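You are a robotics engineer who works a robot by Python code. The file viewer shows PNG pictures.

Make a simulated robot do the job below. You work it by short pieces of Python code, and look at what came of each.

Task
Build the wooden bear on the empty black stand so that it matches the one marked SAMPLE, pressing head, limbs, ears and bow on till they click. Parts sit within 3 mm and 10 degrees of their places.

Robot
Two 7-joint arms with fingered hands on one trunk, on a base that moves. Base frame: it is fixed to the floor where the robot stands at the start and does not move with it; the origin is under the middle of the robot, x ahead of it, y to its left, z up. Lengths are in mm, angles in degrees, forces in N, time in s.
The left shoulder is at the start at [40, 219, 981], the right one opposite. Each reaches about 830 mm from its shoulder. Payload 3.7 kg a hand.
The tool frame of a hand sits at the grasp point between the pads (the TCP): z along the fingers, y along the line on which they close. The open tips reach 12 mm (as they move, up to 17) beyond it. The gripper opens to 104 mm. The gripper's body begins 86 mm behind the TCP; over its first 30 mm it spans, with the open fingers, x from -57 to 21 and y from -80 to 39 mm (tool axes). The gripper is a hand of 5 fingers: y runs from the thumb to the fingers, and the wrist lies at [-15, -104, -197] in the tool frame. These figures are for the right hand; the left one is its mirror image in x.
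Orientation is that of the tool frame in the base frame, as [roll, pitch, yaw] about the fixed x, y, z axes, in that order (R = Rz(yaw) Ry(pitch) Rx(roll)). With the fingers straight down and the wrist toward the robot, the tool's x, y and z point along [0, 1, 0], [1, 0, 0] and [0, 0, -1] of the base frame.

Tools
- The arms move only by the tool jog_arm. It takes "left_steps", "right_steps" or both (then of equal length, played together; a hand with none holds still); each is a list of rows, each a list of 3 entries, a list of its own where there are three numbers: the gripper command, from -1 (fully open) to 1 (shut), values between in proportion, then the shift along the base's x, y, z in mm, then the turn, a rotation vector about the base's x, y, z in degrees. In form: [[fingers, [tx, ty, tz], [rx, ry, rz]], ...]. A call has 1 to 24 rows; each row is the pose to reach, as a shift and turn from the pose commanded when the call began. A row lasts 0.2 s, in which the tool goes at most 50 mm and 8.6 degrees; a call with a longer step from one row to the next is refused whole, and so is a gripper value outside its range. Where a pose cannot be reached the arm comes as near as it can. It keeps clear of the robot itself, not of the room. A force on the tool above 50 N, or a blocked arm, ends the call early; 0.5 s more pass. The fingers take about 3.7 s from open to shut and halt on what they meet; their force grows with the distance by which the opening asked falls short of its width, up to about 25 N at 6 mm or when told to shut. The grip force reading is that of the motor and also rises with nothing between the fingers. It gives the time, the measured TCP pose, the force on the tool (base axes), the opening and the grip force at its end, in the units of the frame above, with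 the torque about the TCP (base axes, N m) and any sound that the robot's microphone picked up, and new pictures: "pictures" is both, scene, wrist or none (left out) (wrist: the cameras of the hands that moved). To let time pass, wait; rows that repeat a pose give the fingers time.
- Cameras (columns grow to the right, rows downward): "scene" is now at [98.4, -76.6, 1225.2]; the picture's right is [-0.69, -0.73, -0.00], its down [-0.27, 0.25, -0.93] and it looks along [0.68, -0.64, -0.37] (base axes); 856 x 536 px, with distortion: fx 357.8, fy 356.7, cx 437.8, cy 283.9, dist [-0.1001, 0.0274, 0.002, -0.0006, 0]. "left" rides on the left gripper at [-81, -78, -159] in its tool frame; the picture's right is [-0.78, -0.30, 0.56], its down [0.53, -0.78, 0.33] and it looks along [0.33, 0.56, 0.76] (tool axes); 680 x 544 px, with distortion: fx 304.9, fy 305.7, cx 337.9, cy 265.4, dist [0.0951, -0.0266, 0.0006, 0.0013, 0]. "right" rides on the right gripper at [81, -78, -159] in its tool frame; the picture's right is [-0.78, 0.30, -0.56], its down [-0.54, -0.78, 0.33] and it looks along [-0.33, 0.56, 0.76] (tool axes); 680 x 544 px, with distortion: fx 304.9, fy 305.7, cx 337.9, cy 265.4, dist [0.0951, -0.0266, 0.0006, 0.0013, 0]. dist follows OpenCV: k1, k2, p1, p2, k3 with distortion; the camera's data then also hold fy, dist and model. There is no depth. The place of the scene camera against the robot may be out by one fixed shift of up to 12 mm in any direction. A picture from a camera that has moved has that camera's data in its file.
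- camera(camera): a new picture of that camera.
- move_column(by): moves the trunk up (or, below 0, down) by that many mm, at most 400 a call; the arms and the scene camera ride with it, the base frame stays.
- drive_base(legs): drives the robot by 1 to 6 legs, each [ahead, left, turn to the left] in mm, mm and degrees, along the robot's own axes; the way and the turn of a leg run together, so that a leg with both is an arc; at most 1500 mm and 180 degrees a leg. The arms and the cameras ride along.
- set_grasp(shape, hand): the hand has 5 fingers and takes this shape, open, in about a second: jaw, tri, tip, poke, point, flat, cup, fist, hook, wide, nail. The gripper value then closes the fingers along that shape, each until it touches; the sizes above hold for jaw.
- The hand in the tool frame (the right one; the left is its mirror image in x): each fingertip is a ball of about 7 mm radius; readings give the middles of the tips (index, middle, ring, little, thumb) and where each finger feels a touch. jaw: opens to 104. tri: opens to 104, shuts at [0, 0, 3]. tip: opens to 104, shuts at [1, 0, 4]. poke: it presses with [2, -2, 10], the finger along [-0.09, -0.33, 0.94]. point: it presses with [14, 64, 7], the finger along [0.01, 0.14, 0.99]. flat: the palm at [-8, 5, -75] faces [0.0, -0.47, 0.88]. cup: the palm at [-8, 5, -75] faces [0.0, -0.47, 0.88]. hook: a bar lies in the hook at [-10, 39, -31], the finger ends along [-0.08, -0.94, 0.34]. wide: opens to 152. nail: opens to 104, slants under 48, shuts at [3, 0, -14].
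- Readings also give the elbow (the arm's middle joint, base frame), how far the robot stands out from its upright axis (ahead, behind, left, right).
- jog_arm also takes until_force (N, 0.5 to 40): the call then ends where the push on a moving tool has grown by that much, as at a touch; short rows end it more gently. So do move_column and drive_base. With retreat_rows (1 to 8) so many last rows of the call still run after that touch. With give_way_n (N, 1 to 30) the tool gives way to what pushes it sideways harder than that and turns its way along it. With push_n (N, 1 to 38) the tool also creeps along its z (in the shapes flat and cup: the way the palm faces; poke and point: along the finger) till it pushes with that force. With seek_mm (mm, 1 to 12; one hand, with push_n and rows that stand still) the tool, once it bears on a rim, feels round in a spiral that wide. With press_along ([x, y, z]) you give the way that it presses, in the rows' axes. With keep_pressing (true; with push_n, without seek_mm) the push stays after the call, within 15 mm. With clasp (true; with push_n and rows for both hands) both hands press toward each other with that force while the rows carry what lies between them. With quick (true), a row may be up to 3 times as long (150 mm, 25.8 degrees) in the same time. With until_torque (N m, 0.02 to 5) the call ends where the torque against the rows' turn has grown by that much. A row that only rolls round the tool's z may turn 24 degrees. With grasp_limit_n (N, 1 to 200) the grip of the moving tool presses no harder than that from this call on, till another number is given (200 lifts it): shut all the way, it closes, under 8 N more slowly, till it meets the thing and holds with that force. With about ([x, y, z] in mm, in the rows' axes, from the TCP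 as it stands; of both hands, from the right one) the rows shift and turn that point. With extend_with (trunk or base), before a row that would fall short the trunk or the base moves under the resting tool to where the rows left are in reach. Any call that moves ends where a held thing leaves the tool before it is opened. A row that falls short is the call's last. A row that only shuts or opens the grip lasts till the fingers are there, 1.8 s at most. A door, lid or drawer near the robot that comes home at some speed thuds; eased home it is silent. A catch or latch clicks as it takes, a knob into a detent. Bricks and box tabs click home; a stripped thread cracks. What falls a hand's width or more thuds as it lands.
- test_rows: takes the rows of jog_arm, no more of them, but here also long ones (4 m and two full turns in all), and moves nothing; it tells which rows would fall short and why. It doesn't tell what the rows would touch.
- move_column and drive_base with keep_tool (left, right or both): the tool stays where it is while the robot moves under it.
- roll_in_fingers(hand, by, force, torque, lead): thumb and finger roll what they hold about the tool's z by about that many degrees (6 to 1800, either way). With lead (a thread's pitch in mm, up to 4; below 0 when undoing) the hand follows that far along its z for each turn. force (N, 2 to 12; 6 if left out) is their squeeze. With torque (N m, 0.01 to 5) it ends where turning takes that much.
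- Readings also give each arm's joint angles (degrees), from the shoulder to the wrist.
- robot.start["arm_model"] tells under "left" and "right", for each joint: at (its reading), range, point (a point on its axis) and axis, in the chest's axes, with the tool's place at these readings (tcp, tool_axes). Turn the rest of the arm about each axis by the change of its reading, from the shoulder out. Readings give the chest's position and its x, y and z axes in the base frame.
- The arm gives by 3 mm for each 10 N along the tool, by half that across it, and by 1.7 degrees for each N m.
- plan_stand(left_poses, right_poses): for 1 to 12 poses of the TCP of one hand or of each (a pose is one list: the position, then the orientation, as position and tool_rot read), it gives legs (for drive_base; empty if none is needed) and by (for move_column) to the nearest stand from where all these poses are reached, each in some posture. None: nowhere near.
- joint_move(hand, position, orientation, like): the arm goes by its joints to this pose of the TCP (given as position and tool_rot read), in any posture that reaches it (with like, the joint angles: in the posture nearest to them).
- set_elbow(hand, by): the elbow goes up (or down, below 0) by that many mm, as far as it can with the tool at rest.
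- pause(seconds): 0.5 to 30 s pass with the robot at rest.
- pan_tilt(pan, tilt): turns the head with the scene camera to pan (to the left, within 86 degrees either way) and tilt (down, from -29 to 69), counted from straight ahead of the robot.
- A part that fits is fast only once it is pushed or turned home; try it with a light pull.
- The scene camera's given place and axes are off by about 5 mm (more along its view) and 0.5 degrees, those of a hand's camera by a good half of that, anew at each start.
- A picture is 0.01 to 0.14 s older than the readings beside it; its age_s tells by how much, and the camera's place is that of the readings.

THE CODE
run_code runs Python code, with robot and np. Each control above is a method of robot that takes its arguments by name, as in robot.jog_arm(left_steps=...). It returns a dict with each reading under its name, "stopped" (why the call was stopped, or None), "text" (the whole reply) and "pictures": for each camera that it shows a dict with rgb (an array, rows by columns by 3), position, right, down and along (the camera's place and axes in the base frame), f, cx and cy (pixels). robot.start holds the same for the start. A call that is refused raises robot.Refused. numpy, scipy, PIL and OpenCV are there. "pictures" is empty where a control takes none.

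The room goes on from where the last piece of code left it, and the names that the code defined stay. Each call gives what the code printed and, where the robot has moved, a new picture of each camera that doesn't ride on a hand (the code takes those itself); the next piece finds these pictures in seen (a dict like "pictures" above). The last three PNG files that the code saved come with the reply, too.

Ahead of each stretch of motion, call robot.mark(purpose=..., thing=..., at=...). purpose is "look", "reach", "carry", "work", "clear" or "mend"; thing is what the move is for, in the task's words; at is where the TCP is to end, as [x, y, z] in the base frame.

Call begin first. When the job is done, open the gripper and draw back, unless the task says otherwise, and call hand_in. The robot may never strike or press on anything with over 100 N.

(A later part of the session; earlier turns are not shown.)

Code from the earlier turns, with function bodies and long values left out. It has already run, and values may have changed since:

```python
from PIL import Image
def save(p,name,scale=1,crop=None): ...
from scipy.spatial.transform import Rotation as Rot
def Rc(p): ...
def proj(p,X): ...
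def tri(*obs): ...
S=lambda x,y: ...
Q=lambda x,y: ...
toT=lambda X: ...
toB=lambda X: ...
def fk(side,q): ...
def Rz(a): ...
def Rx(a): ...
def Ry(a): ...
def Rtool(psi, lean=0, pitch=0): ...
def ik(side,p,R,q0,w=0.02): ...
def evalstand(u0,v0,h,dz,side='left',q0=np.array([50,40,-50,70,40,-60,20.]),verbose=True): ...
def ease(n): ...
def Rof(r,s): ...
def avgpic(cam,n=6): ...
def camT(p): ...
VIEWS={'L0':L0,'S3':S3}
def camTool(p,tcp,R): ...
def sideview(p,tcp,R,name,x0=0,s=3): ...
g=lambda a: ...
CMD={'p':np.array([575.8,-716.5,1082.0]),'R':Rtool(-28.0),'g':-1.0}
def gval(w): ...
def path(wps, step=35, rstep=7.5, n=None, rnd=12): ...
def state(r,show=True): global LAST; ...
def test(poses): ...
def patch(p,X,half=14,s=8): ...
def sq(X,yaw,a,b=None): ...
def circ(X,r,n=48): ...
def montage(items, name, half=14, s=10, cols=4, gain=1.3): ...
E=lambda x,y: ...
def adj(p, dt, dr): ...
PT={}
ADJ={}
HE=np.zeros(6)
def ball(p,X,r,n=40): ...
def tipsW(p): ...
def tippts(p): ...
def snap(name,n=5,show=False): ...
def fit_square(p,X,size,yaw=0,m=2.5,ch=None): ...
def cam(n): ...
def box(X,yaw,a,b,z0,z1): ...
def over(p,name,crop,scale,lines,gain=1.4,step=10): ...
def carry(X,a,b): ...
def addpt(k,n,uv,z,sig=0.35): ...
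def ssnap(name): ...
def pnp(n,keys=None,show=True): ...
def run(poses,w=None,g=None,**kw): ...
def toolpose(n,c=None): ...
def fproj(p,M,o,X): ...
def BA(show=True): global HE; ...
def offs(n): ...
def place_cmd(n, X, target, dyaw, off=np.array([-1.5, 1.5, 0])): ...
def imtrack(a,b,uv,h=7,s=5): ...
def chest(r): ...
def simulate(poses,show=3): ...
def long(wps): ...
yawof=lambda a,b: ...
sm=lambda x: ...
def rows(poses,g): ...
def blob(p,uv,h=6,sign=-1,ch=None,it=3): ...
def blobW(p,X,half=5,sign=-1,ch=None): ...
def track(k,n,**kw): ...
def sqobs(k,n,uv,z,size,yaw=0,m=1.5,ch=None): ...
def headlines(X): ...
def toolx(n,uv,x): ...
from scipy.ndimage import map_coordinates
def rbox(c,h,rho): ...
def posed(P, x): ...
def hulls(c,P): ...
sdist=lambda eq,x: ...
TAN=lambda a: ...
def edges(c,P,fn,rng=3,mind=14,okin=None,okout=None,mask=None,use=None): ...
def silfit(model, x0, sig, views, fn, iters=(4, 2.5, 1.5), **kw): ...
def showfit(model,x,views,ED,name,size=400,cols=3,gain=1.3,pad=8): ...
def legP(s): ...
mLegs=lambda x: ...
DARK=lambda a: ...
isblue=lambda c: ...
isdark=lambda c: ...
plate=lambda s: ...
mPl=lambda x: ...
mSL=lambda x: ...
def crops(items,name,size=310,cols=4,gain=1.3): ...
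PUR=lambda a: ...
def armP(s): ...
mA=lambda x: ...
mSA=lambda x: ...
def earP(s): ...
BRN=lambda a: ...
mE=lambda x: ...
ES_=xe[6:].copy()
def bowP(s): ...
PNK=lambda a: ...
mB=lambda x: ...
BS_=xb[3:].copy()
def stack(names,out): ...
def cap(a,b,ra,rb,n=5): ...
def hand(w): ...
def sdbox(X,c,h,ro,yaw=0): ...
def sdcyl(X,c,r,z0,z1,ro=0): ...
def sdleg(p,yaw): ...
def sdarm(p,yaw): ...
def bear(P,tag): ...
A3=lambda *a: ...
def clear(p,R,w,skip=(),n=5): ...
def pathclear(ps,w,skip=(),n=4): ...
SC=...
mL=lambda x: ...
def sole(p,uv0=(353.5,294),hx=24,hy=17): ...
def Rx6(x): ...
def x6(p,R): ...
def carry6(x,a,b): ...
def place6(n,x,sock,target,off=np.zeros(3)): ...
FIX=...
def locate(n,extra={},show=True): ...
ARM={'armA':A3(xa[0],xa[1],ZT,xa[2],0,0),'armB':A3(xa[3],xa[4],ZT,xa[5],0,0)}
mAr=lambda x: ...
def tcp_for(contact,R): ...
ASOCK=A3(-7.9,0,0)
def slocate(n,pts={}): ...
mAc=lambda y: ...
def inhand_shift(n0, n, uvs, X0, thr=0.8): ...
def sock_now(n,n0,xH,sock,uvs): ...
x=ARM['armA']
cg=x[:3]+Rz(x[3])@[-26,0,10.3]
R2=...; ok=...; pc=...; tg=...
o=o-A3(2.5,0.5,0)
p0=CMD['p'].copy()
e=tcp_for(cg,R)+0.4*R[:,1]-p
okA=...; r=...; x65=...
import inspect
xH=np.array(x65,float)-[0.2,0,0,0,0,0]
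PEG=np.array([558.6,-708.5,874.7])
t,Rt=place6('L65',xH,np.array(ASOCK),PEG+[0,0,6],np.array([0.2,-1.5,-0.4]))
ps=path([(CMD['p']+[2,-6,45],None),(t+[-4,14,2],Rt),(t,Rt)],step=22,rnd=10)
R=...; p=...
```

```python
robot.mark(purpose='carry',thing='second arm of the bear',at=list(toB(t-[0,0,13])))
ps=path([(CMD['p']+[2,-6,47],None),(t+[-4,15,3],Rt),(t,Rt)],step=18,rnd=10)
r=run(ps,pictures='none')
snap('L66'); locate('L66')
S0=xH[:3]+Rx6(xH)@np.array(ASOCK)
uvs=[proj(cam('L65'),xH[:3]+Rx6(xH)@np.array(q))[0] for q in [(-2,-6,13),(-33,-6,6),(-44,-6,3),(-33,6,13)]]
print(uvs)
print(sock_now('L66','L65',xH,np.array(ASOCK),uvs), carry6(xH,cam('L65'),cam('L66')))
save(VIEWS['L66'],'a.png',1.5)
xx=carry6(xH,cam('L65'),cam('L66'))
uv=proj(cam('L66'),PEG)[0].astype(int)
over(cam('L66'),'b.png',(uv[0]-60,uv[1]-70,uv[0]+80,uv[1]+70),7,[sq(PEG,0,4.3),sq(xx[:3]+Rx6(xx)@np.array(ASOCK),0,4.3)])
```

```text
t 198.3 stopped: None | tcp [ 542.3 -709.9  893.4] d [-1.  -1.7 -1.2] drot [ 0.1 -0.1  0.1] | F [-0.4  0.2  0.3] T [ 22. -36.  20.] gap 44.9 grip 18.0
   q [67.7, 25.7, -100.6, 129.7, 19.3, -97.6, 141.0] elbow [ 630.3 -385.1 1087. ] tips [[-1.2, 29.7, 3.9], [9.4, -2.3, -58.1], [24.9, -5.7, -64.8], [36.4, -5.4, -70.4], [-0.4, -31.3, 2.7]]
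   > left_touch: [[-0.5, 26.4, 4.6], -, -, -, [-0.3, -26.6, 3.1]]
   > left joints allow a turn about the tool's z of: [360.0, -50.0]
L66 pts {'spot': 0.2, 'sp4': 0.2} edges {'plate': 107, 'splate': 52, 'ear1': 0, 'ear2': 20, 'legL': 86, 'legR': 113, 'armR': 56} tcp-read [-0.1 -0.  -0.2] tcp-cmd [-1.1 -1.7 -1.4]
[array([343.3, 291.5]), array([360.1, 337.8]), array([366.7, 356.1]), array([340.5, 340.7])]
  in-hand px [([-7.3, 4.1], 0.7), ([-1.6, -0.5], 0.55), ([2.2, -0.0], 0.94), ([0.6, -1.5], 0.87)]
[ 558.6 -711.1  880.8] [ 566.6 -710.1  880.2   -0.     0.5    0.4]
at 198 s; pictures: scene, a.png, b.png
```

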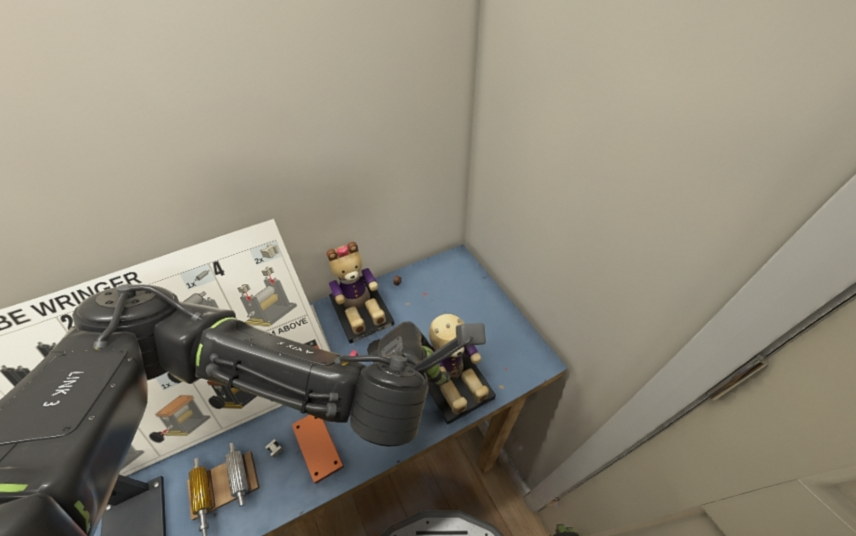

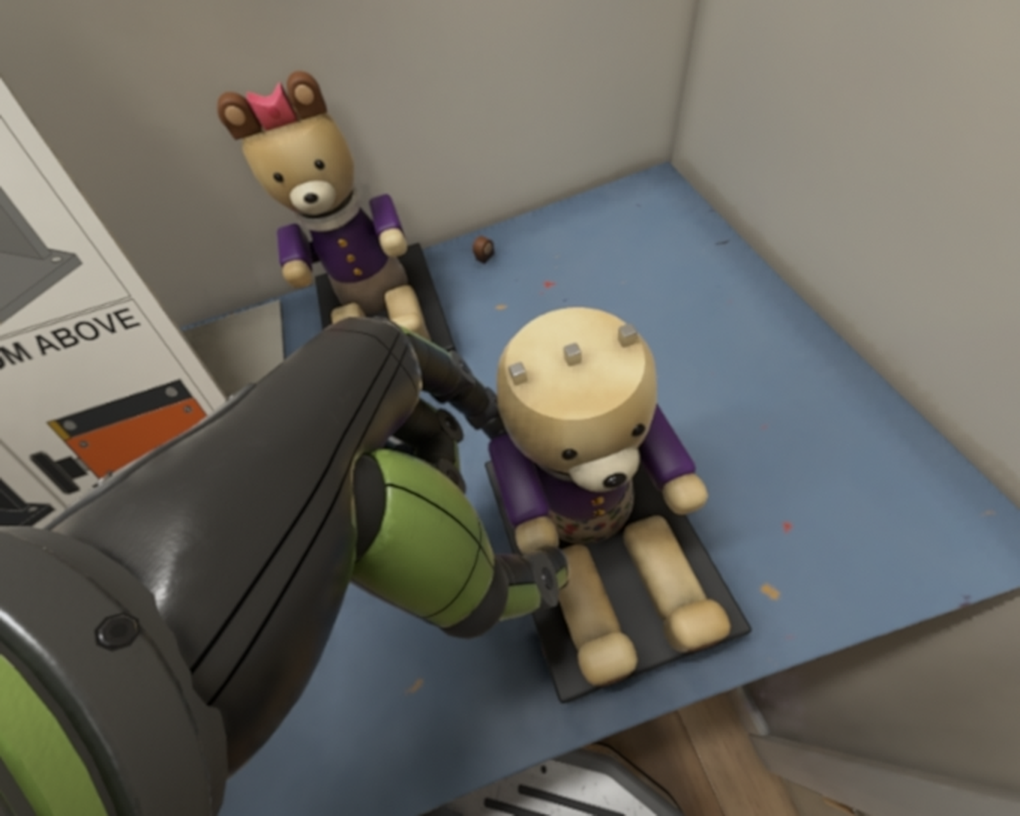

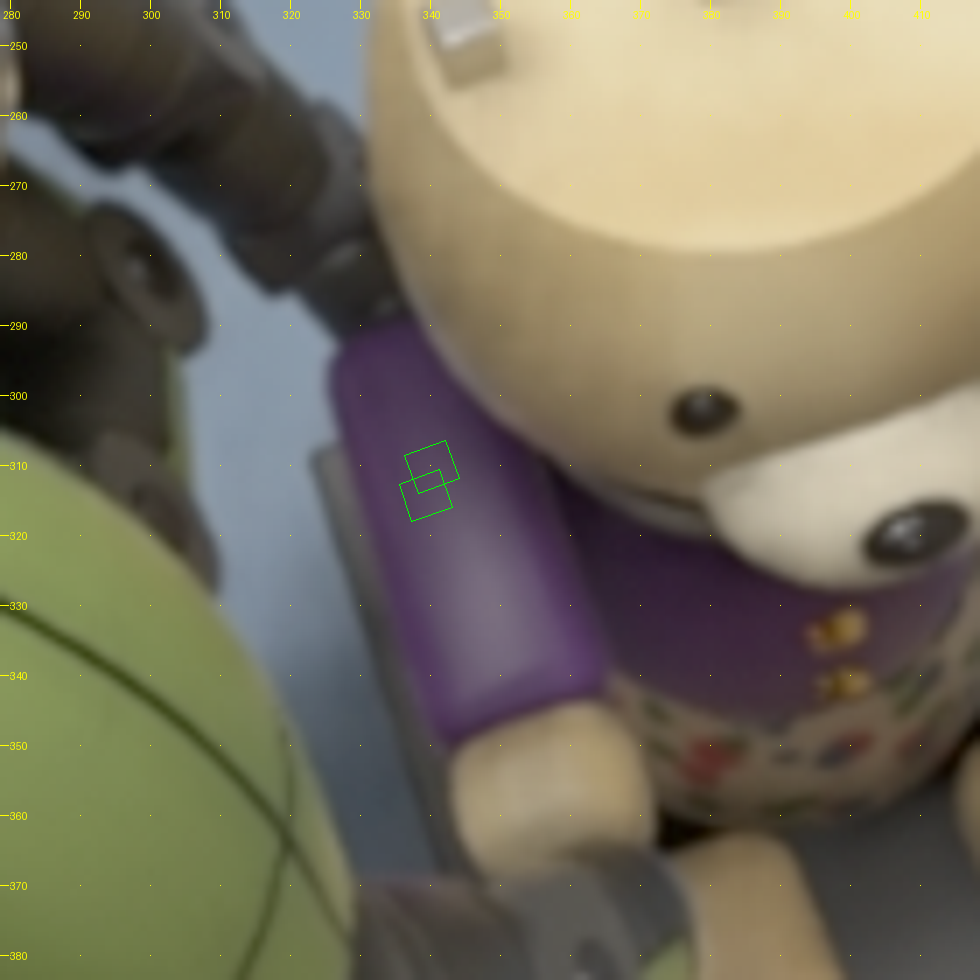

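```python
print(VIEWS['L65']['tips'][[0,4]],VIEWS['L66']['tips'][[0,4]])
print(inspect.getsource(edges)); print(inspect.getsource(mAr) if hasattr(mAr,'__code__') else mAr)
ims=[]
for n in ('L65','L66'):
    xx=carry6(np.array(x65,float),cam('L65'),cam(n))
    showfit(mAr,xx,[(cam(n),[0])],None,'t.png',size=640,cols=1,pad=10,gain=1.5); ims.append(Image.open('t.png').copy())
im=Image.new('RGB',(1280,640)); im.paste(ims[0],(0,0)); im.paste(ims[1],(640,0)); im.save('a.png')
for uv in [(345,349),(362,344),(353,346),(360,378),(329,291)]:
    print(uv,imtrack(VIEWS['L65'],VIEWS['L66'],uv,5,4))
```

```text
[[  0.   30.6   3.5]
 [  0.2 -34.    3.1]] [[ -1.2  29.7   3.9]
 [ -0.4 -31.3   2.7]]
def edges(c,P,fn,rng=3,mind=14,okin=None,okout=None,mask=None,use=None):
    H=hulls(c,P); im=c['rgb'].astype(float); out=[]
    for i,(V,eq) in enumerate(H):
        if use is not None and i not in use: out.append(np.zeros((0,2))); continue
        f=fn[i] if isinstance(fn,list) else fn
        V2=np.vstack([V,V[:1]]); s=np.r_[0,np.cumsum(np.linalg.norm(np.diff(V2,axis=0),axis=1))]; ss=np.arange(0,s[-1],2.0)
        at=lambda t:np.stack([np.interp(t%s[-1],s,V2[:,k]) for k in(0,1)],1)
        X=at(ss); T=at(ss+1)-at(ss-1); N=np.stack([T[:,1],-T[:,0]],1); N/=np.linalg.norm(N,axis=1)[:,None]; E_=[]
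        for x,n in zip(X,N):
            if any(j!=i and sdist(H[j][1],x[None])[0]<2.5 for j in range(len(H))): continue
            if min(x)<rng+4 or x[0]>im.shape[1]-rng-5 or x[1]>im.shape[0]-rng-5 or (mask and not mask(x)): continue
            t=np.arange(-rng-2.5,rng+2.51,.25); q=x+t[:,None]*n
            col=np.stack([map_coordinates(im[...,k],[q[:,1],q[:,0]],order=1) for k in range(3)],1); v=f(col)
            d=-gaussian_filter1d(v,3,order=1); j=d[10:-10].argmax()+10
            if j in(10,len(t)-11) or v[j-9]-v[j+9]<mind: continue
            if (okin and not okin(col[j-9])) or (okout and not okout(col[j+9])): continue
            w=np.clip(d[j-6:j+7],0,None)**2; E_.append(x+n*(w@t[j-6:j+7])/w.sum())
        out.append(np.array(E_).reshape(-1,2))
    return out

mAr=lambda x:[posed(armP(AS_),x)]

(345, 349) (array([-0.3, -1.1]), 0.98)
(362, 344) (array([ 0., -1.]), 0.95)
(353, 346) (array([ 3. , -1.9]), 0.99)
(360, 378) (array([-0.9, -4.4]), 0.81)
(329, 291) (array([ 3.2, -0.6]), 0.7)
at 198 s; pictures: t.png, a.png
```

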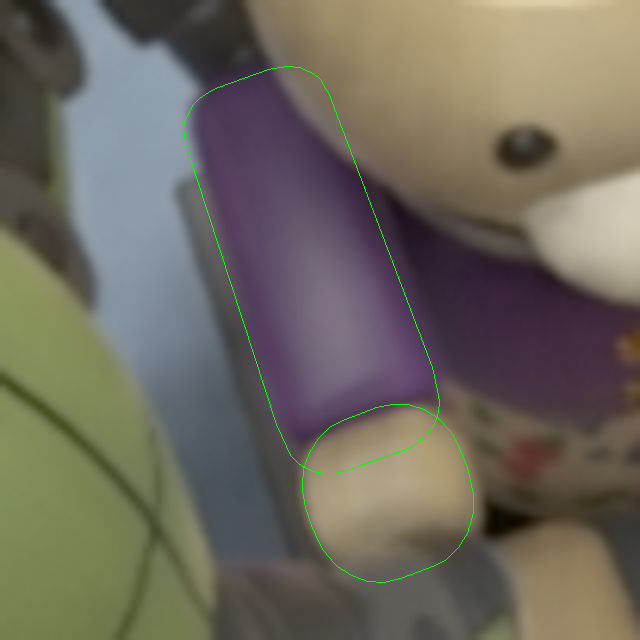

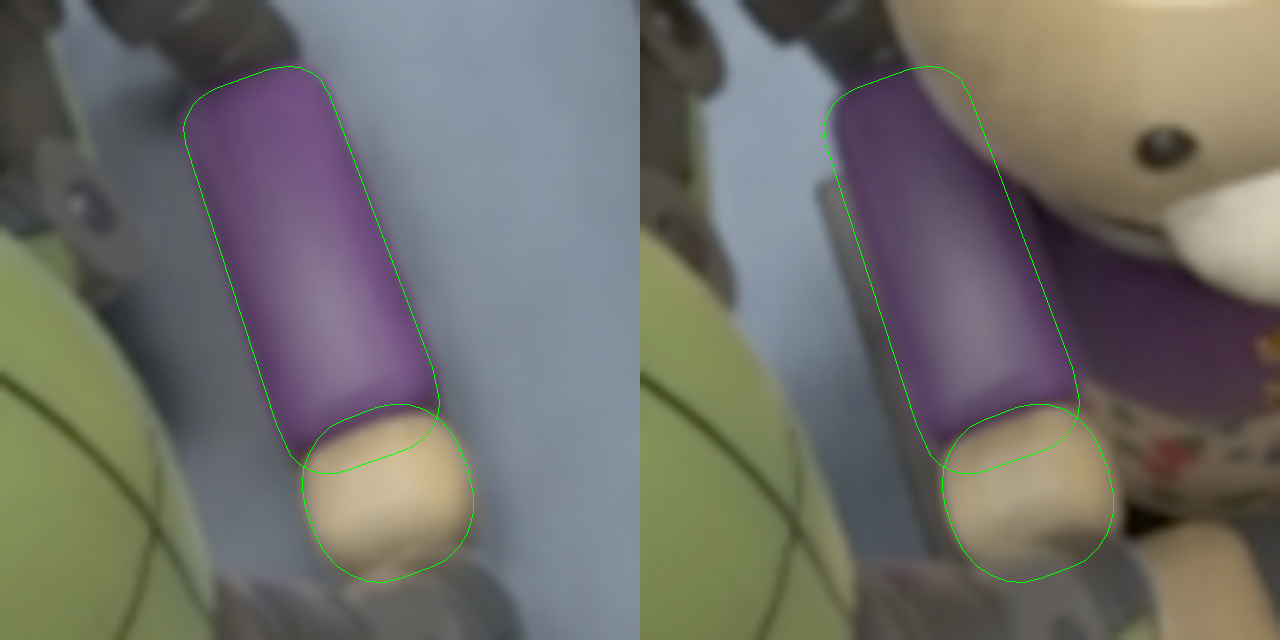

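```python
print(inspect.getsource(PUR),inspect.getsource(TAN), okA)
def prof(n,a,b,k=0):
    t=np.linspace(0,1,int(np.linalg.norm(np.subtract(a,b))*4)+1); q=np.array(a)+t[:,None]*(np.subtract(b,a)); im=VIEWS[n]['rgb'].astype(float)
    return np.stack([map_coordinates(im[...,k],[q[:,1],q[:,0]],order=1) for k in range(3)],1),q
def edge1(n,a,b,fn=None):
    c,q=prof(n,a,b); c=(c/255.)**1.0; d=c[-4:].mean(0)-c[:4].mean(0); v=(c-c[:4].mean(0))@d/(d@d); i=np.argmax(v>0.5); return (q[i-1]+(q[i]-q[i-1])*(0.5-v[i-1])/(v[i]-v[i-1])).round(2)
for a,b in [((320,299),(330,298)),((321,304),(331,302)),((329,326),(338,323)),((334,341),(343,338)),((339,358),(348,357)),((352,341),(355,351)),((358,339),(360,349)),((367,356),(376,354)),((367,361),(375,361))]:
    print(a,edge1('L65',a,b),edge1('L66',a,b))
xx=carry6(xH,cam('L65'),cam('L66'))
c=cam('L66'); X=xx[:3]+[-8,0,6]
print([ (proj(c,X+d)-proj(c,X))[0] for d in np.eye(3)])
X=xx[:3]+[-38,0,11]
print([ (proj(c,X+d)-proj(c,X))[0] for d in np.eye(3)])
montage([(k,cam('L66'),PT[k],[sq(PT[k],0,4.3)]) for k in ('hL','hC','hR')],'a.png',half=8,s=20,cols=3)
```

```text
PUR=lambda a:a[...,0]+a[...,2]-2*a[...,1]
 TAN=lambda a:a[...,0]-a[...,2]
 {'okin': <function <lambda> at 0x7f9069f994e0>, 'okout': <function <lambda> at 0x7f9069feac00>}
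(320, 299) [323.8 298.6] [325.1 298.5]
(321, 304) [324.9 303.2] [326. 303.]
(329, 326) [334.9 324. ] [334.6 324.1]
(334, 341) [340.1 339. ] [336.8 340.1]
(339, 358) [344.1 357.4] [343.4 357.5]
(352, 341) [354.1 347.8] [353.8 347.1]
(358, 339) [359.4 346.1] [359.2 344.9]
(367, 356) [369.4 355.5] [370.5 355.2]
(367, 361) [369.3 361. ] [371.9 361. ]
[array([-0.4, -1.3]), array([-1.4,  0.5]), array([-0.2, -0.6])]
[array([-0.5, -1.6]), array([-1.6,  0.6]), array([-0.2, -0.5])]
at 198 s; pictures: a.png
```

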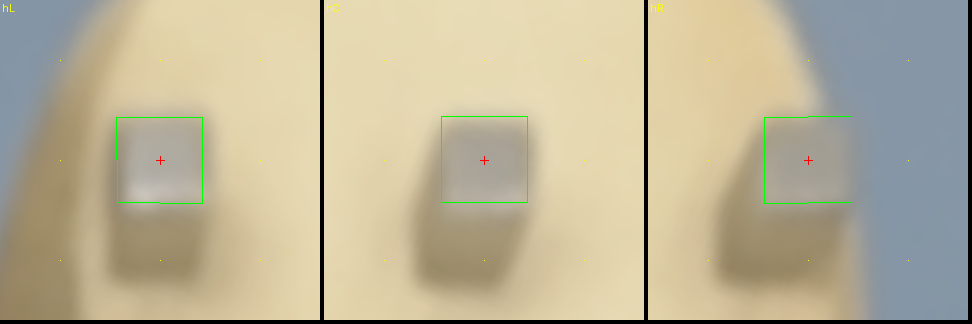

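```python
xH2=carry6(xH,cam('L65'),cam('L66'))+[0.5,-0.9,0,-1.0,0,0]
def sockA(n): 
    x=carry6(xH2,cam('L66'),cam(n)); return x[:3]+Rx6(x)@np.array(ASOCK)
p=CMD['p'].copy(); R=CMD['R']
r=run([(p+[-0.6,1.4,-1.8],R),(p+[-1.0,2.2,-4.6],R)],until_force=3.5,pictures='none')
snap('L67'); locate('L67'); print(sockA('L67'),PEG)
```

```text
t 199.0 stopped: None | tcp [ 540.5 -707.4  890.6] d [-1.8 -1.4  0.6] drot [-0.1 -0.1  0. ] | F [-0.2  0.1  0.3] T [ 5. 19. 30.] gap 45.1 grip 17.8
   q [67.2, 26.0, -101.2, 129.8, 18.3, -97.5, 141.3] elbow [ 633.1 -388.2 1085.5] tips [[-1.2, 29.7, 3.9], [9.4, -2.3, -58.1], [24.9, -5.7, -64.8], [36.4, -5.4, -70.4], [-0.1, -31.6, 2.9]]
   > left_touch: [[-1.0, 26.1, 4.6], -, -, -, [-0.2, -27.0, 3.7]]
   > left joints allow a turn about the tool's z of: [360.0, -50.0]
L67 pts {'spot': 0.2, 'sp4': 0.2} edges {'plate': 107, 'splate': 55, 'ear1': 0, 'ear2': 22, 'legL': 94, 'legR': 115, 'armR': 57} tcp-read [-0.4 -0.1  0.1] tcp-cmd [-2.2 -1.5  0.7]
[ 557.9 -708.4  876.3] [ 558.6 -708.5  874.7]
at 199 s; pictures: scene
```

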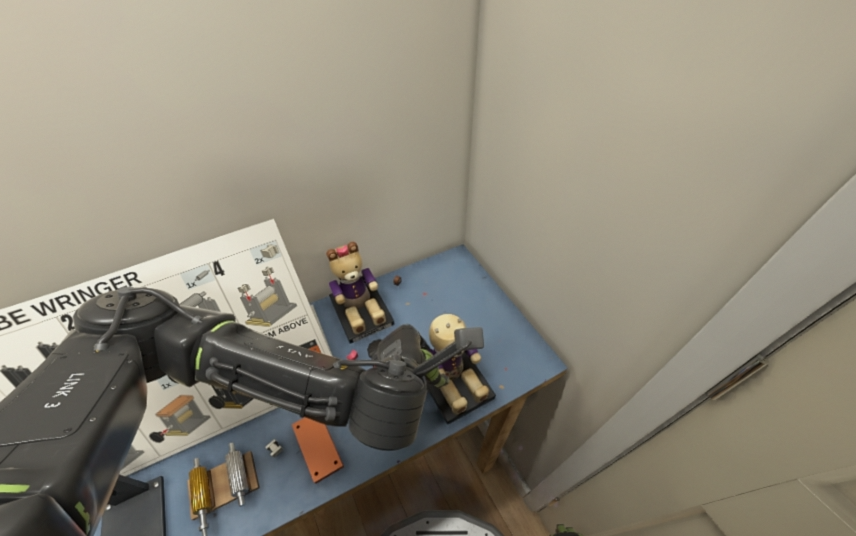

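```python
for n in ['L58','L59','L60','L61','L62','L63','L64','L65','L66','L67']:
    v=VIEWS[n]; print(n,v['R'].T@(v['position']-v['tcp']), cam(n)['position']-v['position'], v['tcp']-v['cmd'][0])
print(sockA('L66'),sockA('L67'), xH2)
montage([(k,cam('L67'),PT[k],[sq(PT[k],0,4.3)]) for k in ('hL','hC','hR')],'a.png',half=8,s=20,cols=3)
```

```text
L58 [ -82.9  -77.3 -160.2] [-3.1 -2.7 -0.8] [ 1.6 -1.7 -3.4]
L59 [ -81.8  -78.6 -158.4] [-2.9 -3.   0.6] [-0.2  0.5 -2.8]
L60 [ -81.5  -78.3 -159.8] [-3.9 -1.7  0. ] [ 1.7 -1.   0. ]
L61 [ -80.2  -78.1 -158.2] [-3.4 -1.9  1.5] [1.1 0.2 0. ]
L62 [ -81.3  -76.1 -159.6] [-2.2 -1.   0.5] [ 1.9 -2.   2.1]
L63 [ -80.2  -80.  -159.2] [ 2.8  2.5 -0. ] [3.1 1.2 1. ]
L64 [ -80.8  -79.6 -158.8] [ 2.2  2.2 -0.6] [-0.7  0.1  0.7]
L65 [ -78.8  -80.7 -160.1] [ 2.5  1.4 -0.1] [-0.8 -1.4 -0.9]
L66 [ -80.4  -79.2 -160. ] [ 3.1  1.4 -0.3] [-1.  -1.7 -1.2]
L67 [ -80.1  -78.5 -158.5] [ 2.7  1.3 -0. ] [-1.8 -1.4  0.6]
[ 559.2 -710.8  880.2] [ 557.9 -708.4  876.3] [ 567.1 -711.   880.2   -1.     0.5    0.4]
at 199 s; pictures: a.png
```

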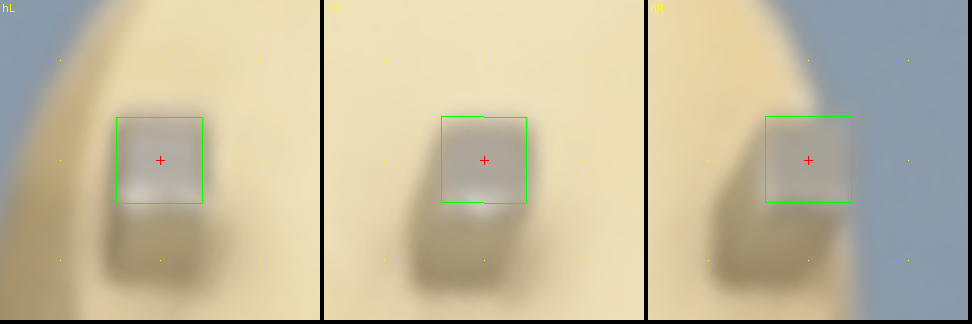

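```python
ns=[n for n in VIEWS if n.startswith('L') and 'tcp' in VIEWS[n] and 'R' in VIEWS[n]]
c0s={n:adj(VIEWS[n],HE[:3],HE[3:]) for n in ns}
TINC=np.mean([Rc(c0s[n])@(VIEWS[n]['tcp']-c0s[n]['position']) for n in ns],0)
RINC=Rot.from_matrix([Rc(c0s[n])@VIEWS[n]['R'] for n in ns]).mean().as_matrix()
def toolpose(n,c=None):
    c=c or cam(n); return c['position']+Rc(c).T@TINC, Rc(c).T@RINC
for n in ['L%d'%i for i in range(54,68)]:
    if n in ADJ: print(n,VIEWS[n]['cmd'][0],offs(n),Rot.from_matrix(toolpose(n)[1]@VIEWS[n]['cmd'][1].T).as_rotvec(degrees=True))
p=CMD['p'].copy(); R=CMD['R']
robot.mark(purpose='work',thing='second arm of the bear',at=list(toB(p+[0.6,0,-10])))
r=run([(p+[0.6,-0.1,-1.2],R)]+[(p+[0.6,-0.1,-d],R) for d in (2.7,4.2,5.7,7.2,8.7,10.2)],until_force=3.5,pictures='none')
snap('L68'); locate('L68'); print(sockA('L68'),PEG,VIEWS['L68'].get('F'))
```

```text
L54 [ 494.8 -611.4  840.8] [ 0.6 -1.4 -1.8] [0.1 0.5 0.1]
L55 [ 494.3 -610.2  814.6] [-0.7 -1.2  0.1] [0.1 0.3 0.1]
L56 [ 496.  -609.3  812.9] [ 1.1 -2.   0.4] [ 0.1 -0.3  0.1]
L57 [ 496.3 -608.7  814.9] [ 0.2 -1.2 -2.2] [0.1 0.5 0.1]
L58 [ 539.8 -777.7  893.7] [ 0.1 -1.3 -3. ] [0.1 0.3 0.3]
L59 [ 539.8 -775.2  892.7] [-0.1  0.  -3. ] [0.1 0.3 0.3]
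L60 [ 540.1 -776.3  886.5] [ 0.4 -0.8  0.5] [0.1 0.3 0.4]
L61 [ 539.6 -775.5  881.3] [ 0.3 -0.5 -0. ] [0.1 0.3 0.3]
L62 [ 539.6 -775.5  876.5] [ 0.2 -1.1  2.8] [0.  0.3 0.2]
L63 [ 523.7 -651.9  837.4] [2.  1.5 0.7] [-0.3 -0.3  0.1]
L64 [ 523.2 -653.   812.8] [-1.5 -0.4 -0.1] [-0.3 -0.5  0.1]
L65 [ 524.8 -651.8  813.8] [-2.1 -1.  -0.6] [-0.4 -0.6  0. ]
L66 [ 543.3 -708.2  894.6] [-1.7 -1.2 -1. ] [ 0.1 -0.1  0. ]
L67 [ 542.3 -706.   890. ] [-2.  -0.9 -0.4] [-0.  -0.2 -0. ]
t 201.5 stopped: stopped in row 7 (left hand): the force on the tool changed by as much as was asked; the commanded pose now lies on the row's line, as far along as the tool got | tcp [ 541.7 -706.3  880.4] d [-1.2 -0.1 -0. ] drot [-0.1 -0.1  0. ] | F [-0.6  0.1  1.5] T [ -5. -19.  10.] gap 44.8 grip 18.5
   q [66.7, 26.0, -102.4, 128.9, 17.2, -96.4, 141.8] elbow [ 630.4 -386.5 1081.2] tips [[-1.2, 29.7, 3.9], [9.4, -2.3, -58.1], [24.9, -5.7, -64.8], [36.4, -5.4, -70.4], [-0.8, -31.8, 3.2]]
   > left_touch: [[-1.4, 25.9, 3.2], -, -, -, [-1.4, -27.3, 3.1]]
   > left joints allow a turn about the tool's z of: [360.0, -50.0]
   > heard: snap
   > stopped in row 7 (left hand): the force on the tool changed by as much as was asked; the commanded pose now lies on the row's line, as far along as the tool got
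L68 pts {'spot': 0.2, 'sp4': 0.1} edges {'plate': 112, 'splate': 60, 'ear1': 0, 'ear2': 23, 'legL': 94, 'legR': 121, 'armR': 56} tcp-read [-0.9 -0.2 -0.5] tcp-cmd [-2.1 -0.3 -0.5]
[ 558.4 -707.9  866.6] [ 558.6 -708.5  874.7] None
at 201 s; pictures: scene
```

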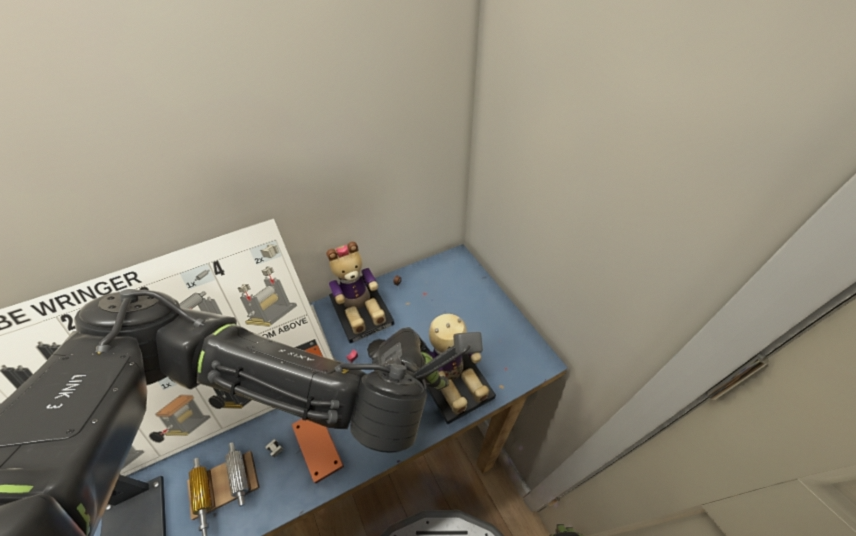

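```python
print(ES_,BS_, FIX['armR'][1:], FIX['ear1'][1:], [q.mean(0) for q in FIX['armR'][0]])
print(robot.start['arm_model']['left'])
crops([('L65',[662.6,-598.8,808],16),('L64',[662.6,-598.8,808],16),('L65',[793.6,-749.4,809],16),('L66',[782.8,-651.5,952],34),('L67',[782.8,-651.5,952],34),('L68',[782.8,-651.5,952],34),('L58',[782.8,-651.5,952],34),('L57',[569,-614.3,809],16)],'a.png')
```

```text
[10.9 17.2 18.4  1.7 15.4] [ 9.9 18.4 15.9 10. ] ([<function <lambda> at 0x7f906a166fc0>, <function <lambda> at 0x7f906a1642c0>], {'okout': <function <lambda> at 0x7f906a004360>, 'okin': <function <lambda> at 0x7f906a0042c0>}) (<function <lambda> at 0x7f906a165580>, {'okout': <function <lambda> at 0x7f906a166020>, 'okin': <function <lambda> at 0x7f9069fe8040>}) [array([ 546.2, -775.7,  876. ]), array([ 521.5, -775.7,  876. ])]
{'at': [123.18, 2.3, -70.97, 81.06, 83.01, -107.92, 77.06], 'range': [[-66.0, 170.0], [-23.0, 147.0], [-147.0, 147.0], [2.0, 144.0], [-164.0, 164.0], [-115.0, 115.0], [-172.0, 172.0]], 'point': [[39.8, 153.0, 0.2], [39.8, 221.5, 0.1], [119.3, 225.4, 52.1], [302.0, 215.8, 179.5], [317.6, 132.8, 224.7], [314.6, -51.6, 299.9], [347.7, -51.8, 256.0]], 'axis': [[0.0, -1.0, 0.0024], [-0.5475, 0.002, 0.8368], [-0.8361, -0.0415, -0.547], [0.5286, -0.3277, -0.7831], [0.0151, 0.926, -0.3773], [-0.7781, -0.2261, -0.586], [-0.6021, 0.0028, 0.7984]], 'slides': [False, False, False, False, False, False, False], 'tcp': [419.1, -67.3, 102.7], 'tool_axes': [[-0.0002, 1.0, -0.0037], [1.0, 0.0002, 0.0004], [0.0004, -0.0037, -1.0]]}
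at 201 s; pictures: a.png
```

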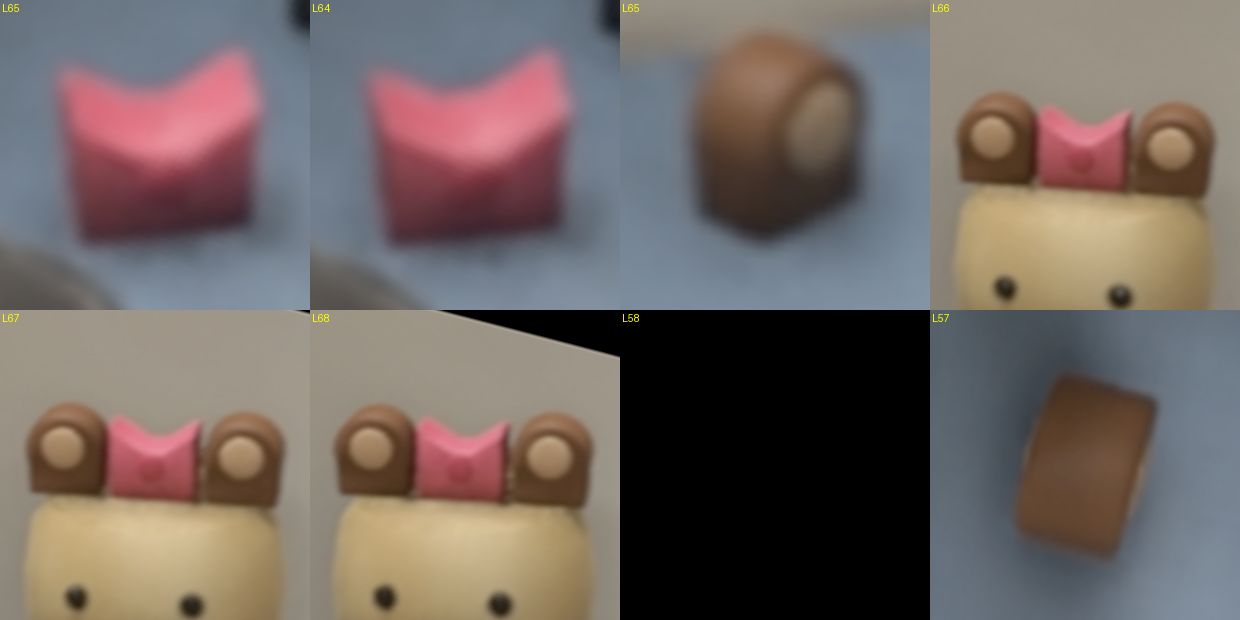

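```python
xAL=np.array([566.4,-708.4,867.4,0,0,0.])
SC['armL']=sdarm(xAL[:3],0); FIX['armL']=(mAr(xAL)[0],)+tuple(FIX['armR'][1:])
E1=np.array([569.0,-614.3,800]); E2=np.array([793.6,-749.4,800]); BW=np.array([662.6,-598.8,800])
def chain(ps,q=None):
    c,Rh=chest(LAST); q=np.array(LAST['left_joint angles']) if q is None else q; out=[]
    for p,R in ps:
        q,e=ik('left',Rh.T@(np.array(p)-c),Rh.T@R,q,0.05); out.append((q.copy(),e,fk('left',q)[2]@Rh.T+c))
    return out
for lean in (0,10,20):
  for pitch in (-1,):
    R1=Rtool(-20.1,lean,pitch); R2=Rtool(0,lean,pitch)
    a=tcp_for(E1+[0,0,11.5],R1); b=tcp_for(PT['hL']+[0,0,11.5+6],R2)
    ps=path([(CMD['p']+[0,12,12],None),(a+[0,0,35],R1),(a,R1),(a+[0,0,60],R1),(b+[0,40,6],R2),(b,R2)])
    o=chain(ps); i=np.argmin([np.linalg.norm(p-a) for p,_ in ps])
    print(lean,pitch,'maxe',round(max(e for _,e,_ in o),1),o[i][0].round(0),o[-1][0].round(0),clear(a,R1,28,('ear1',),3))
```

```text
0 -1 maxe 0.0 [  74.   35. -114.  128.   24.  -87.  115.] [  86.   12.  -93.  114.   57. -111.  126.] [(4.7, 'itip', 'table'), (5.5, 'ttip', 'table'), (13.8, 'index', 'knob')]
10 -1 maxe 0.0 [  72.   43. -115.  130.   16.  -77.  118.] [  85.   17.  -93.  122.   50. -106.  132.] [(4.9, 'itip', 'table'), (5.4, 'ttip', 'table'), (14.8, 'index', 'knob')]
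20 -1 maxe 0.0 [  69.   50. -115.  131.    7.  -65.  123.] [  83.   22.  -95.  128.   42. -101.  138.] [(5.0, 'itip', 'table'), (5.4, 'ttip', 'table'), (15.0, 'thumb', 'ear1')]
at 201 s; pictures: none, as the robot has not moved
```

```python
R1=Rtool(-20.1,10,0); a=tcp_for(E1+[0,0,11.8],R1)
p=CMD['p'].copy(); R=CMD['R']
ps=path([(p+[0,14,13],R),(p+[4,45,14],Rz(-5)@Rtool(0,22,-1)),(a+[0,0,45],R1),(a+[0,0,20],R1)],step=24,rnd=8)
ws=[63 if q[1]<-680 else None for q,_ in ps]; k=ws.count(63); ws=ws[:k]+list(np.linspace(63,30,len(ps)-k+1)[1:])
for (q,_),w in zip(ps,ws): print(q,w)
ok=test(ps); pc=pathclear(ps,ws); print(pc)
if ok and pc[0][0]>2.5:
    robot.mark(purpose='clear',thing='second arm of the bear',at=list(toB(p)))
    r=run([(p,R)],w=63,pictures='none')
    if 'pop' not in r['text'] and r['left_finger_gap']>58:
        robot.mark(purpose='reach',thing='first ear',at=list(toB(a)))
        r=run(ps,g=[gval(w) for w in ws],pictures='none')
        snap('L69'); locate('L69'); save(VIEWS['L69'],'a.png',1.5)
```

```text
[ 542.9 -697.7  888.2] 63
[ 544.9 -676.8  893.9] 57.5
[ 549.5 -655.7  890.5] 52.0
[ 557.8 -638.3  878. ] 46.5
[ 566.1 -620.8  865.5] 41.0
[ 569.6 -613.6  846.8] 35.5
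[ 569.6 -613.6  835.3] 30.0
every row is in reach
[(3.6, 0, 'ttip', 'armL'), (8.4, 0, 'itip', 'armL'), (9.6, 0, 'itip', 'stubs'), (15.6, 6, 'ttip', 'ear1')]
t 202.8 stopped: None | tcp [ 541.9 -706.5  880.2] d [-0.9 -0.4 -0.2] drot [ 0.1 -0.1  0. ] | F [0.4 0.  0.2] T [ 22.   5. -10.] gap 65.0 grip 0.0
   q [66.7, 26.0, -102.4, 128.8, 17.2, -96.3, 141.8] elbow [ 630.4 -386.5 1081.2] tips [[-0.3, 38.6, 3.9], [9.1, -3.3, -48.4], [25.4, -7.4, -57.9], [36.4, -7.4, -61.8], [-0.6, -39.5, 3.0]]
   > left_mean force: [-0.14, -0.16, 0.41]
   > left joints allow a turn about the tool's z of: [360.0, -50.0]
t 204.7 stopped: None | tcp [ 568.3 -616.1  834.7] d [-1.3 -2.5 -0.6] drot [-0.1 -0.2 -0.1] | F [-0.4 -1.3 -0.1] T [-22.  -5.  40.] gap 30.2 grip 0.1
   q [72.2, 42.7, -114.2, 132.4, 15.4, -79.1, 118.4] elbow [ 633.2 -296.2 1118.4] tips [[-0.9, 20.0, 3.2], [9.1, -3.3, -48.4], [24.5, -7.0, -56.2], [36.4, -7.4, -61.8], [0.2, -20.8, 2.2]]
   > left joints allow a turn about the tool's z of: [360.0, -70.0]
L69 pts {'dot2': 0.3, 'sp4': 0.0} edges {'plate': 186, 'splate': 84, 'ear1': 9, 'ear2': 18, 'legL': 146, 'legR': 60, 'armR': 25, 'armL': 75} tcp-read [-0.3  1.3 -0.4] tcp-cmd [-1.6 -1.2 -1. ]
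at 205 s; pictures: scene, a.png
```

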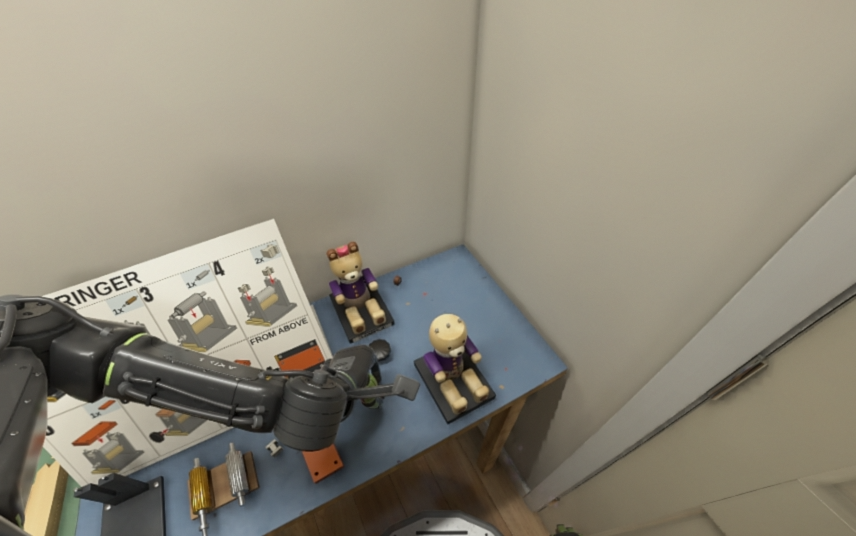

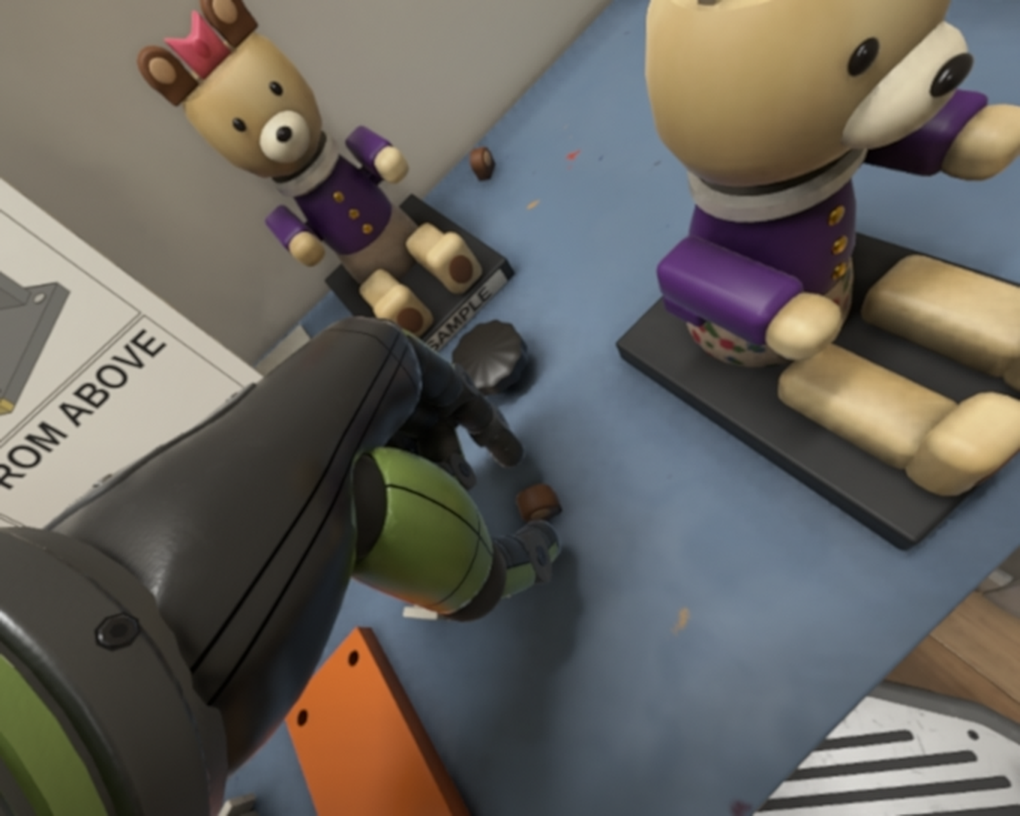

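```python
mE=lambda x:[posed(earP(ES_),x)]
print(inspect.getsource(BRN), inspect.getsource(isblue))
vs=[(cam('L69'),[0])]
x,ED=silfit(mE,[569,-614.3,800,-20.1],[2,2,0,6],vs,BRN,iters=(3,2),okout=isblue); print(x)
showfit(mE,x,vs,ED,'a.png',size=600,cols=1,gain=1.6)
showfit(mAr,xAL,vs,None,'b.png',size=600,cols=1,gain=1.4)
print(toolpose('L69'))
```

```text
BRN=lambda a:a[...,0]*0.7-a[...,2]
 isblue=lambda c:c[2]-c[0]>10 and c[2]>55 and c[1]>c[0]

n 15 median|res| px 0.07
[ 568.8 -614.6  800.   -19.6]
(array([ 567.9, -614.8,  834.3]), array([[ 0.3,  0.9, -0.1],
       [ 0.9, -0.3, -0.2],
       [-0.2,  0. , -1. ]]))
at 205 s; pictures: a.png, b.png
```

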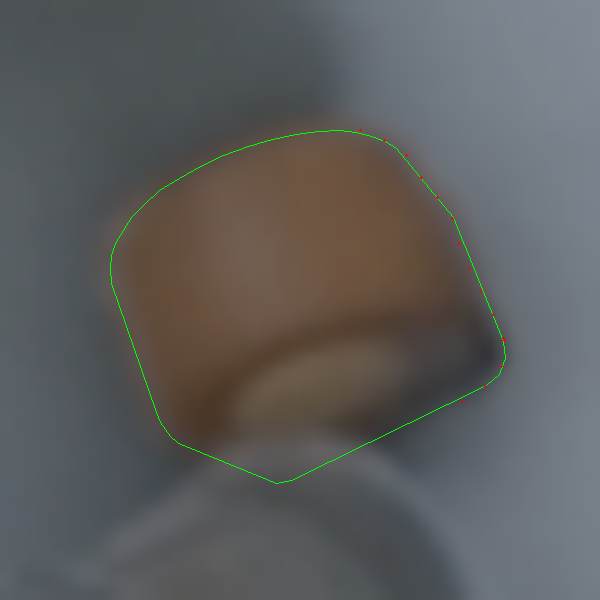

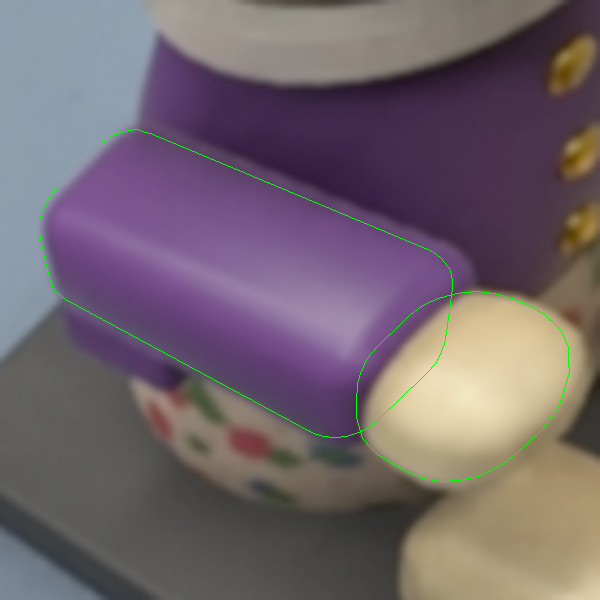

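```python
xAL,ED=silfit(mAr,xAL,[0.4,0.4,0.4,4,0,0],vs,[PUR,TAN],iters=(3,2),**FIX['armR'][2]); print(xAL)
FIX['armL']=(mAr(xAL)[0],)+tuple(FIX['armR'][1:])
E1=np.array([568.9,-614.4,800]); R1=CMD['R']; a=tcp_for(E1+[0,0,11.8],R1)+[1.6,1.0,0.2]
robot.mark(purpose='reach',thing='first ear',at=list(toB(a)))
r=run([(a+[0,0,12],R1),(a+[0,0,5],R1),(a,R1)],g=[gval(30),gval(26),gval(21)],until_force=3,pictures='none')
snap('L70'); locate('L70')
def tipsW(n):
    p,R=toolpose(n); return VIEWS[n]['tips'][[0,4]]@R.T+p
print((tipsW('L70')-E1)@Rz(-20))
vs=[(cam('L70'),[0])]; showfit(mE,np.r_[E1,-20],vs,None,'a.png',size=800,cols=1,gain=1.6,pad=25)
```

```text
n 85 median|res| px 0.27
[ 564.7 -707.7  868.5    0.8    0.     0. ]
t 206.0 stopped: None | tcp [ 570.7 -614.3  814.5] d [-0.4 -1.6 -1. ] drot [-0.2 -0.   0. ] | F [-0.1  0.1 -0.1] T [  3. -32. -10.] gap 19.1 grip 0.0
   q [69.6, 42.4, -114.9, 129.6, 12.5, -77.2, 118.8] elbow [ 632.1 -298.2 1109.1] tips [[-1.4, 16.3, 4.0], [10.0, -4.2, -46.4], [24.5, -7.0, -56.2], [36.8, -8.8, -61.6], [-0.5, -16.8, 3.1]]
   > left joints allow a turn about the tool's z of: [360.0, -80.0]
L70 pts {'dot2': 0.4, 'sp4': 0.2} edges {'plate': 205, 'splate': 81, 'ear1': 8, 'ear2': 14, 'legL': 144, 'legR': 48, 'armR': 0, 'armL': 99} tcp-read [-0.7  0.3  1. ] tcp-cmd [-1.1 -1.3 -0. ]
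[[ 17.2  -1.4  11.9]
 [-15.9  -0.2  12.4]]
at 206 s; pictures: scene, a.png
```

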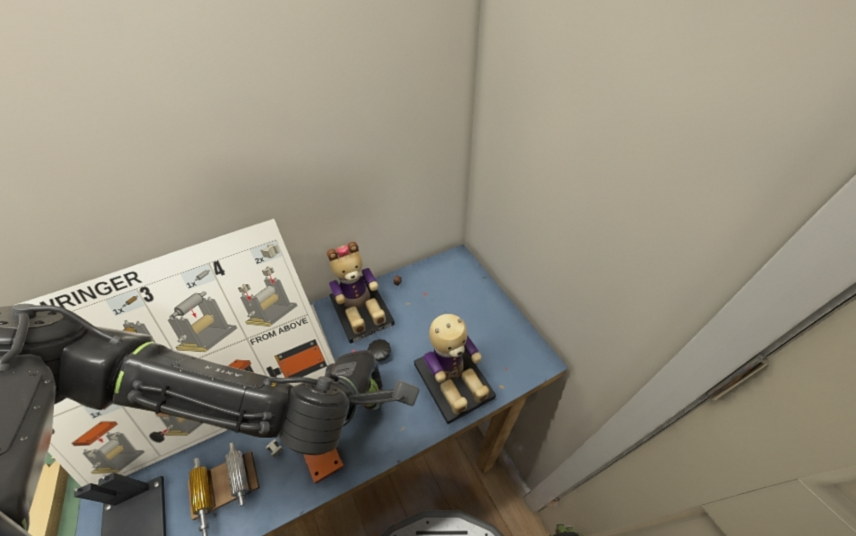

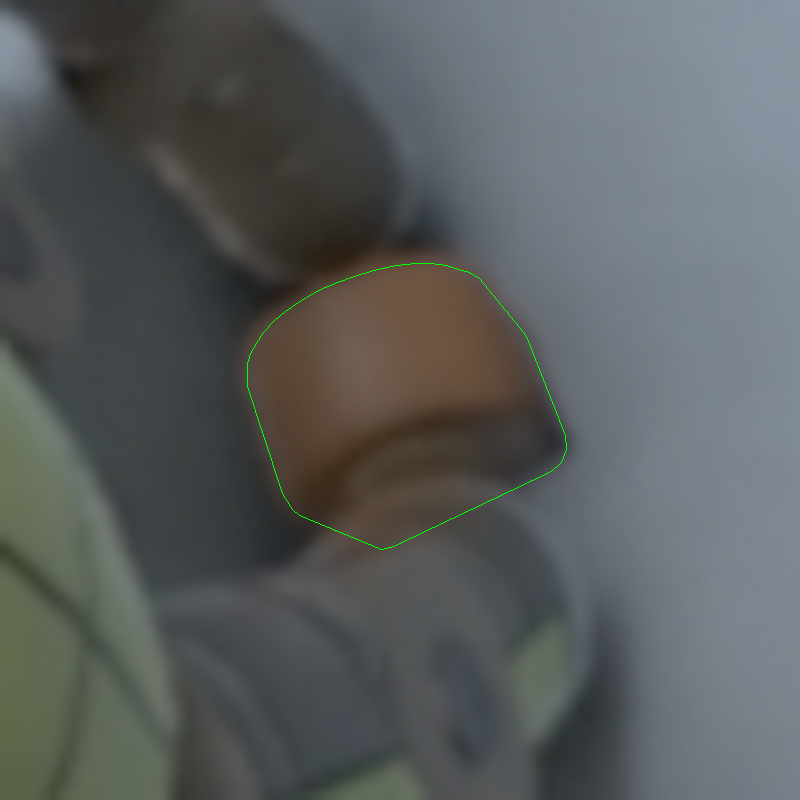

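```python
p=CMD['p']+Rz(-20)@[-0.2,0.6,0]; R=CMD['R']
r=run([(p,R)]*3,g=1,grasp_limit_n=16,pictures='none')
FE=FIX.pop('ear1')
snap('L71'); locate('L71')
print((tipsW('L71')-E1)@Rz(-20))
vs=[(cam('L70'),[0]),(cam('L71'),[0])]; showfit(mE,np.r_[E1,-20],vs,None,'a.png',size=640,cols=2,gain=1.6,pad=14)
```

```text
t 207.7 stopped: None | tcp [ 570.5 -613.7  814.4] d [-0.6 -1.6 -1.1] drot [-0.2 -0.   0. ] | F [-0.7 -0.2  0.5] T [12.  7. 10.] gap 5.3 grip 16.3
   q [69.5, 42.5, -114.9, 129.6, 12.4, -77.2, 118.8] elbow [ 632.4 -297.9 1108.1] tips [[-0.5, 8.2, 4.7], [9.8, -3.7, -55.8], [25.4, -6.4, -64.0], [37.2, -5.9, -68.7], [-0.7, -12.2, 2.8]]
   > left_mean force: [-0.05, 0.17, -0.22]
   > left_touch: [[-1.4, 4.1, 4.0], -, -, -, [-0.4, -6.8, 3.4]]
   > left joints allow a turn about the tool's z of: [360.0, -80.0]
L71 pts {'dot2': 0.4, 'sp4': 0.3} edges {'plate': 207, 'splate': 73, 'ear2': 15, 'legL': 139, 'legR': 47, 'armR': 0, 'armL': 100} tcp-read [-0.7  0.2  0.8] tcp-cmd [-1.2 -1.4 -0.3]
[[  8.8  -0.2  10.8]
 [-11.6   0.   12.5]]
at 208 s; pictures: scene, a.png
```

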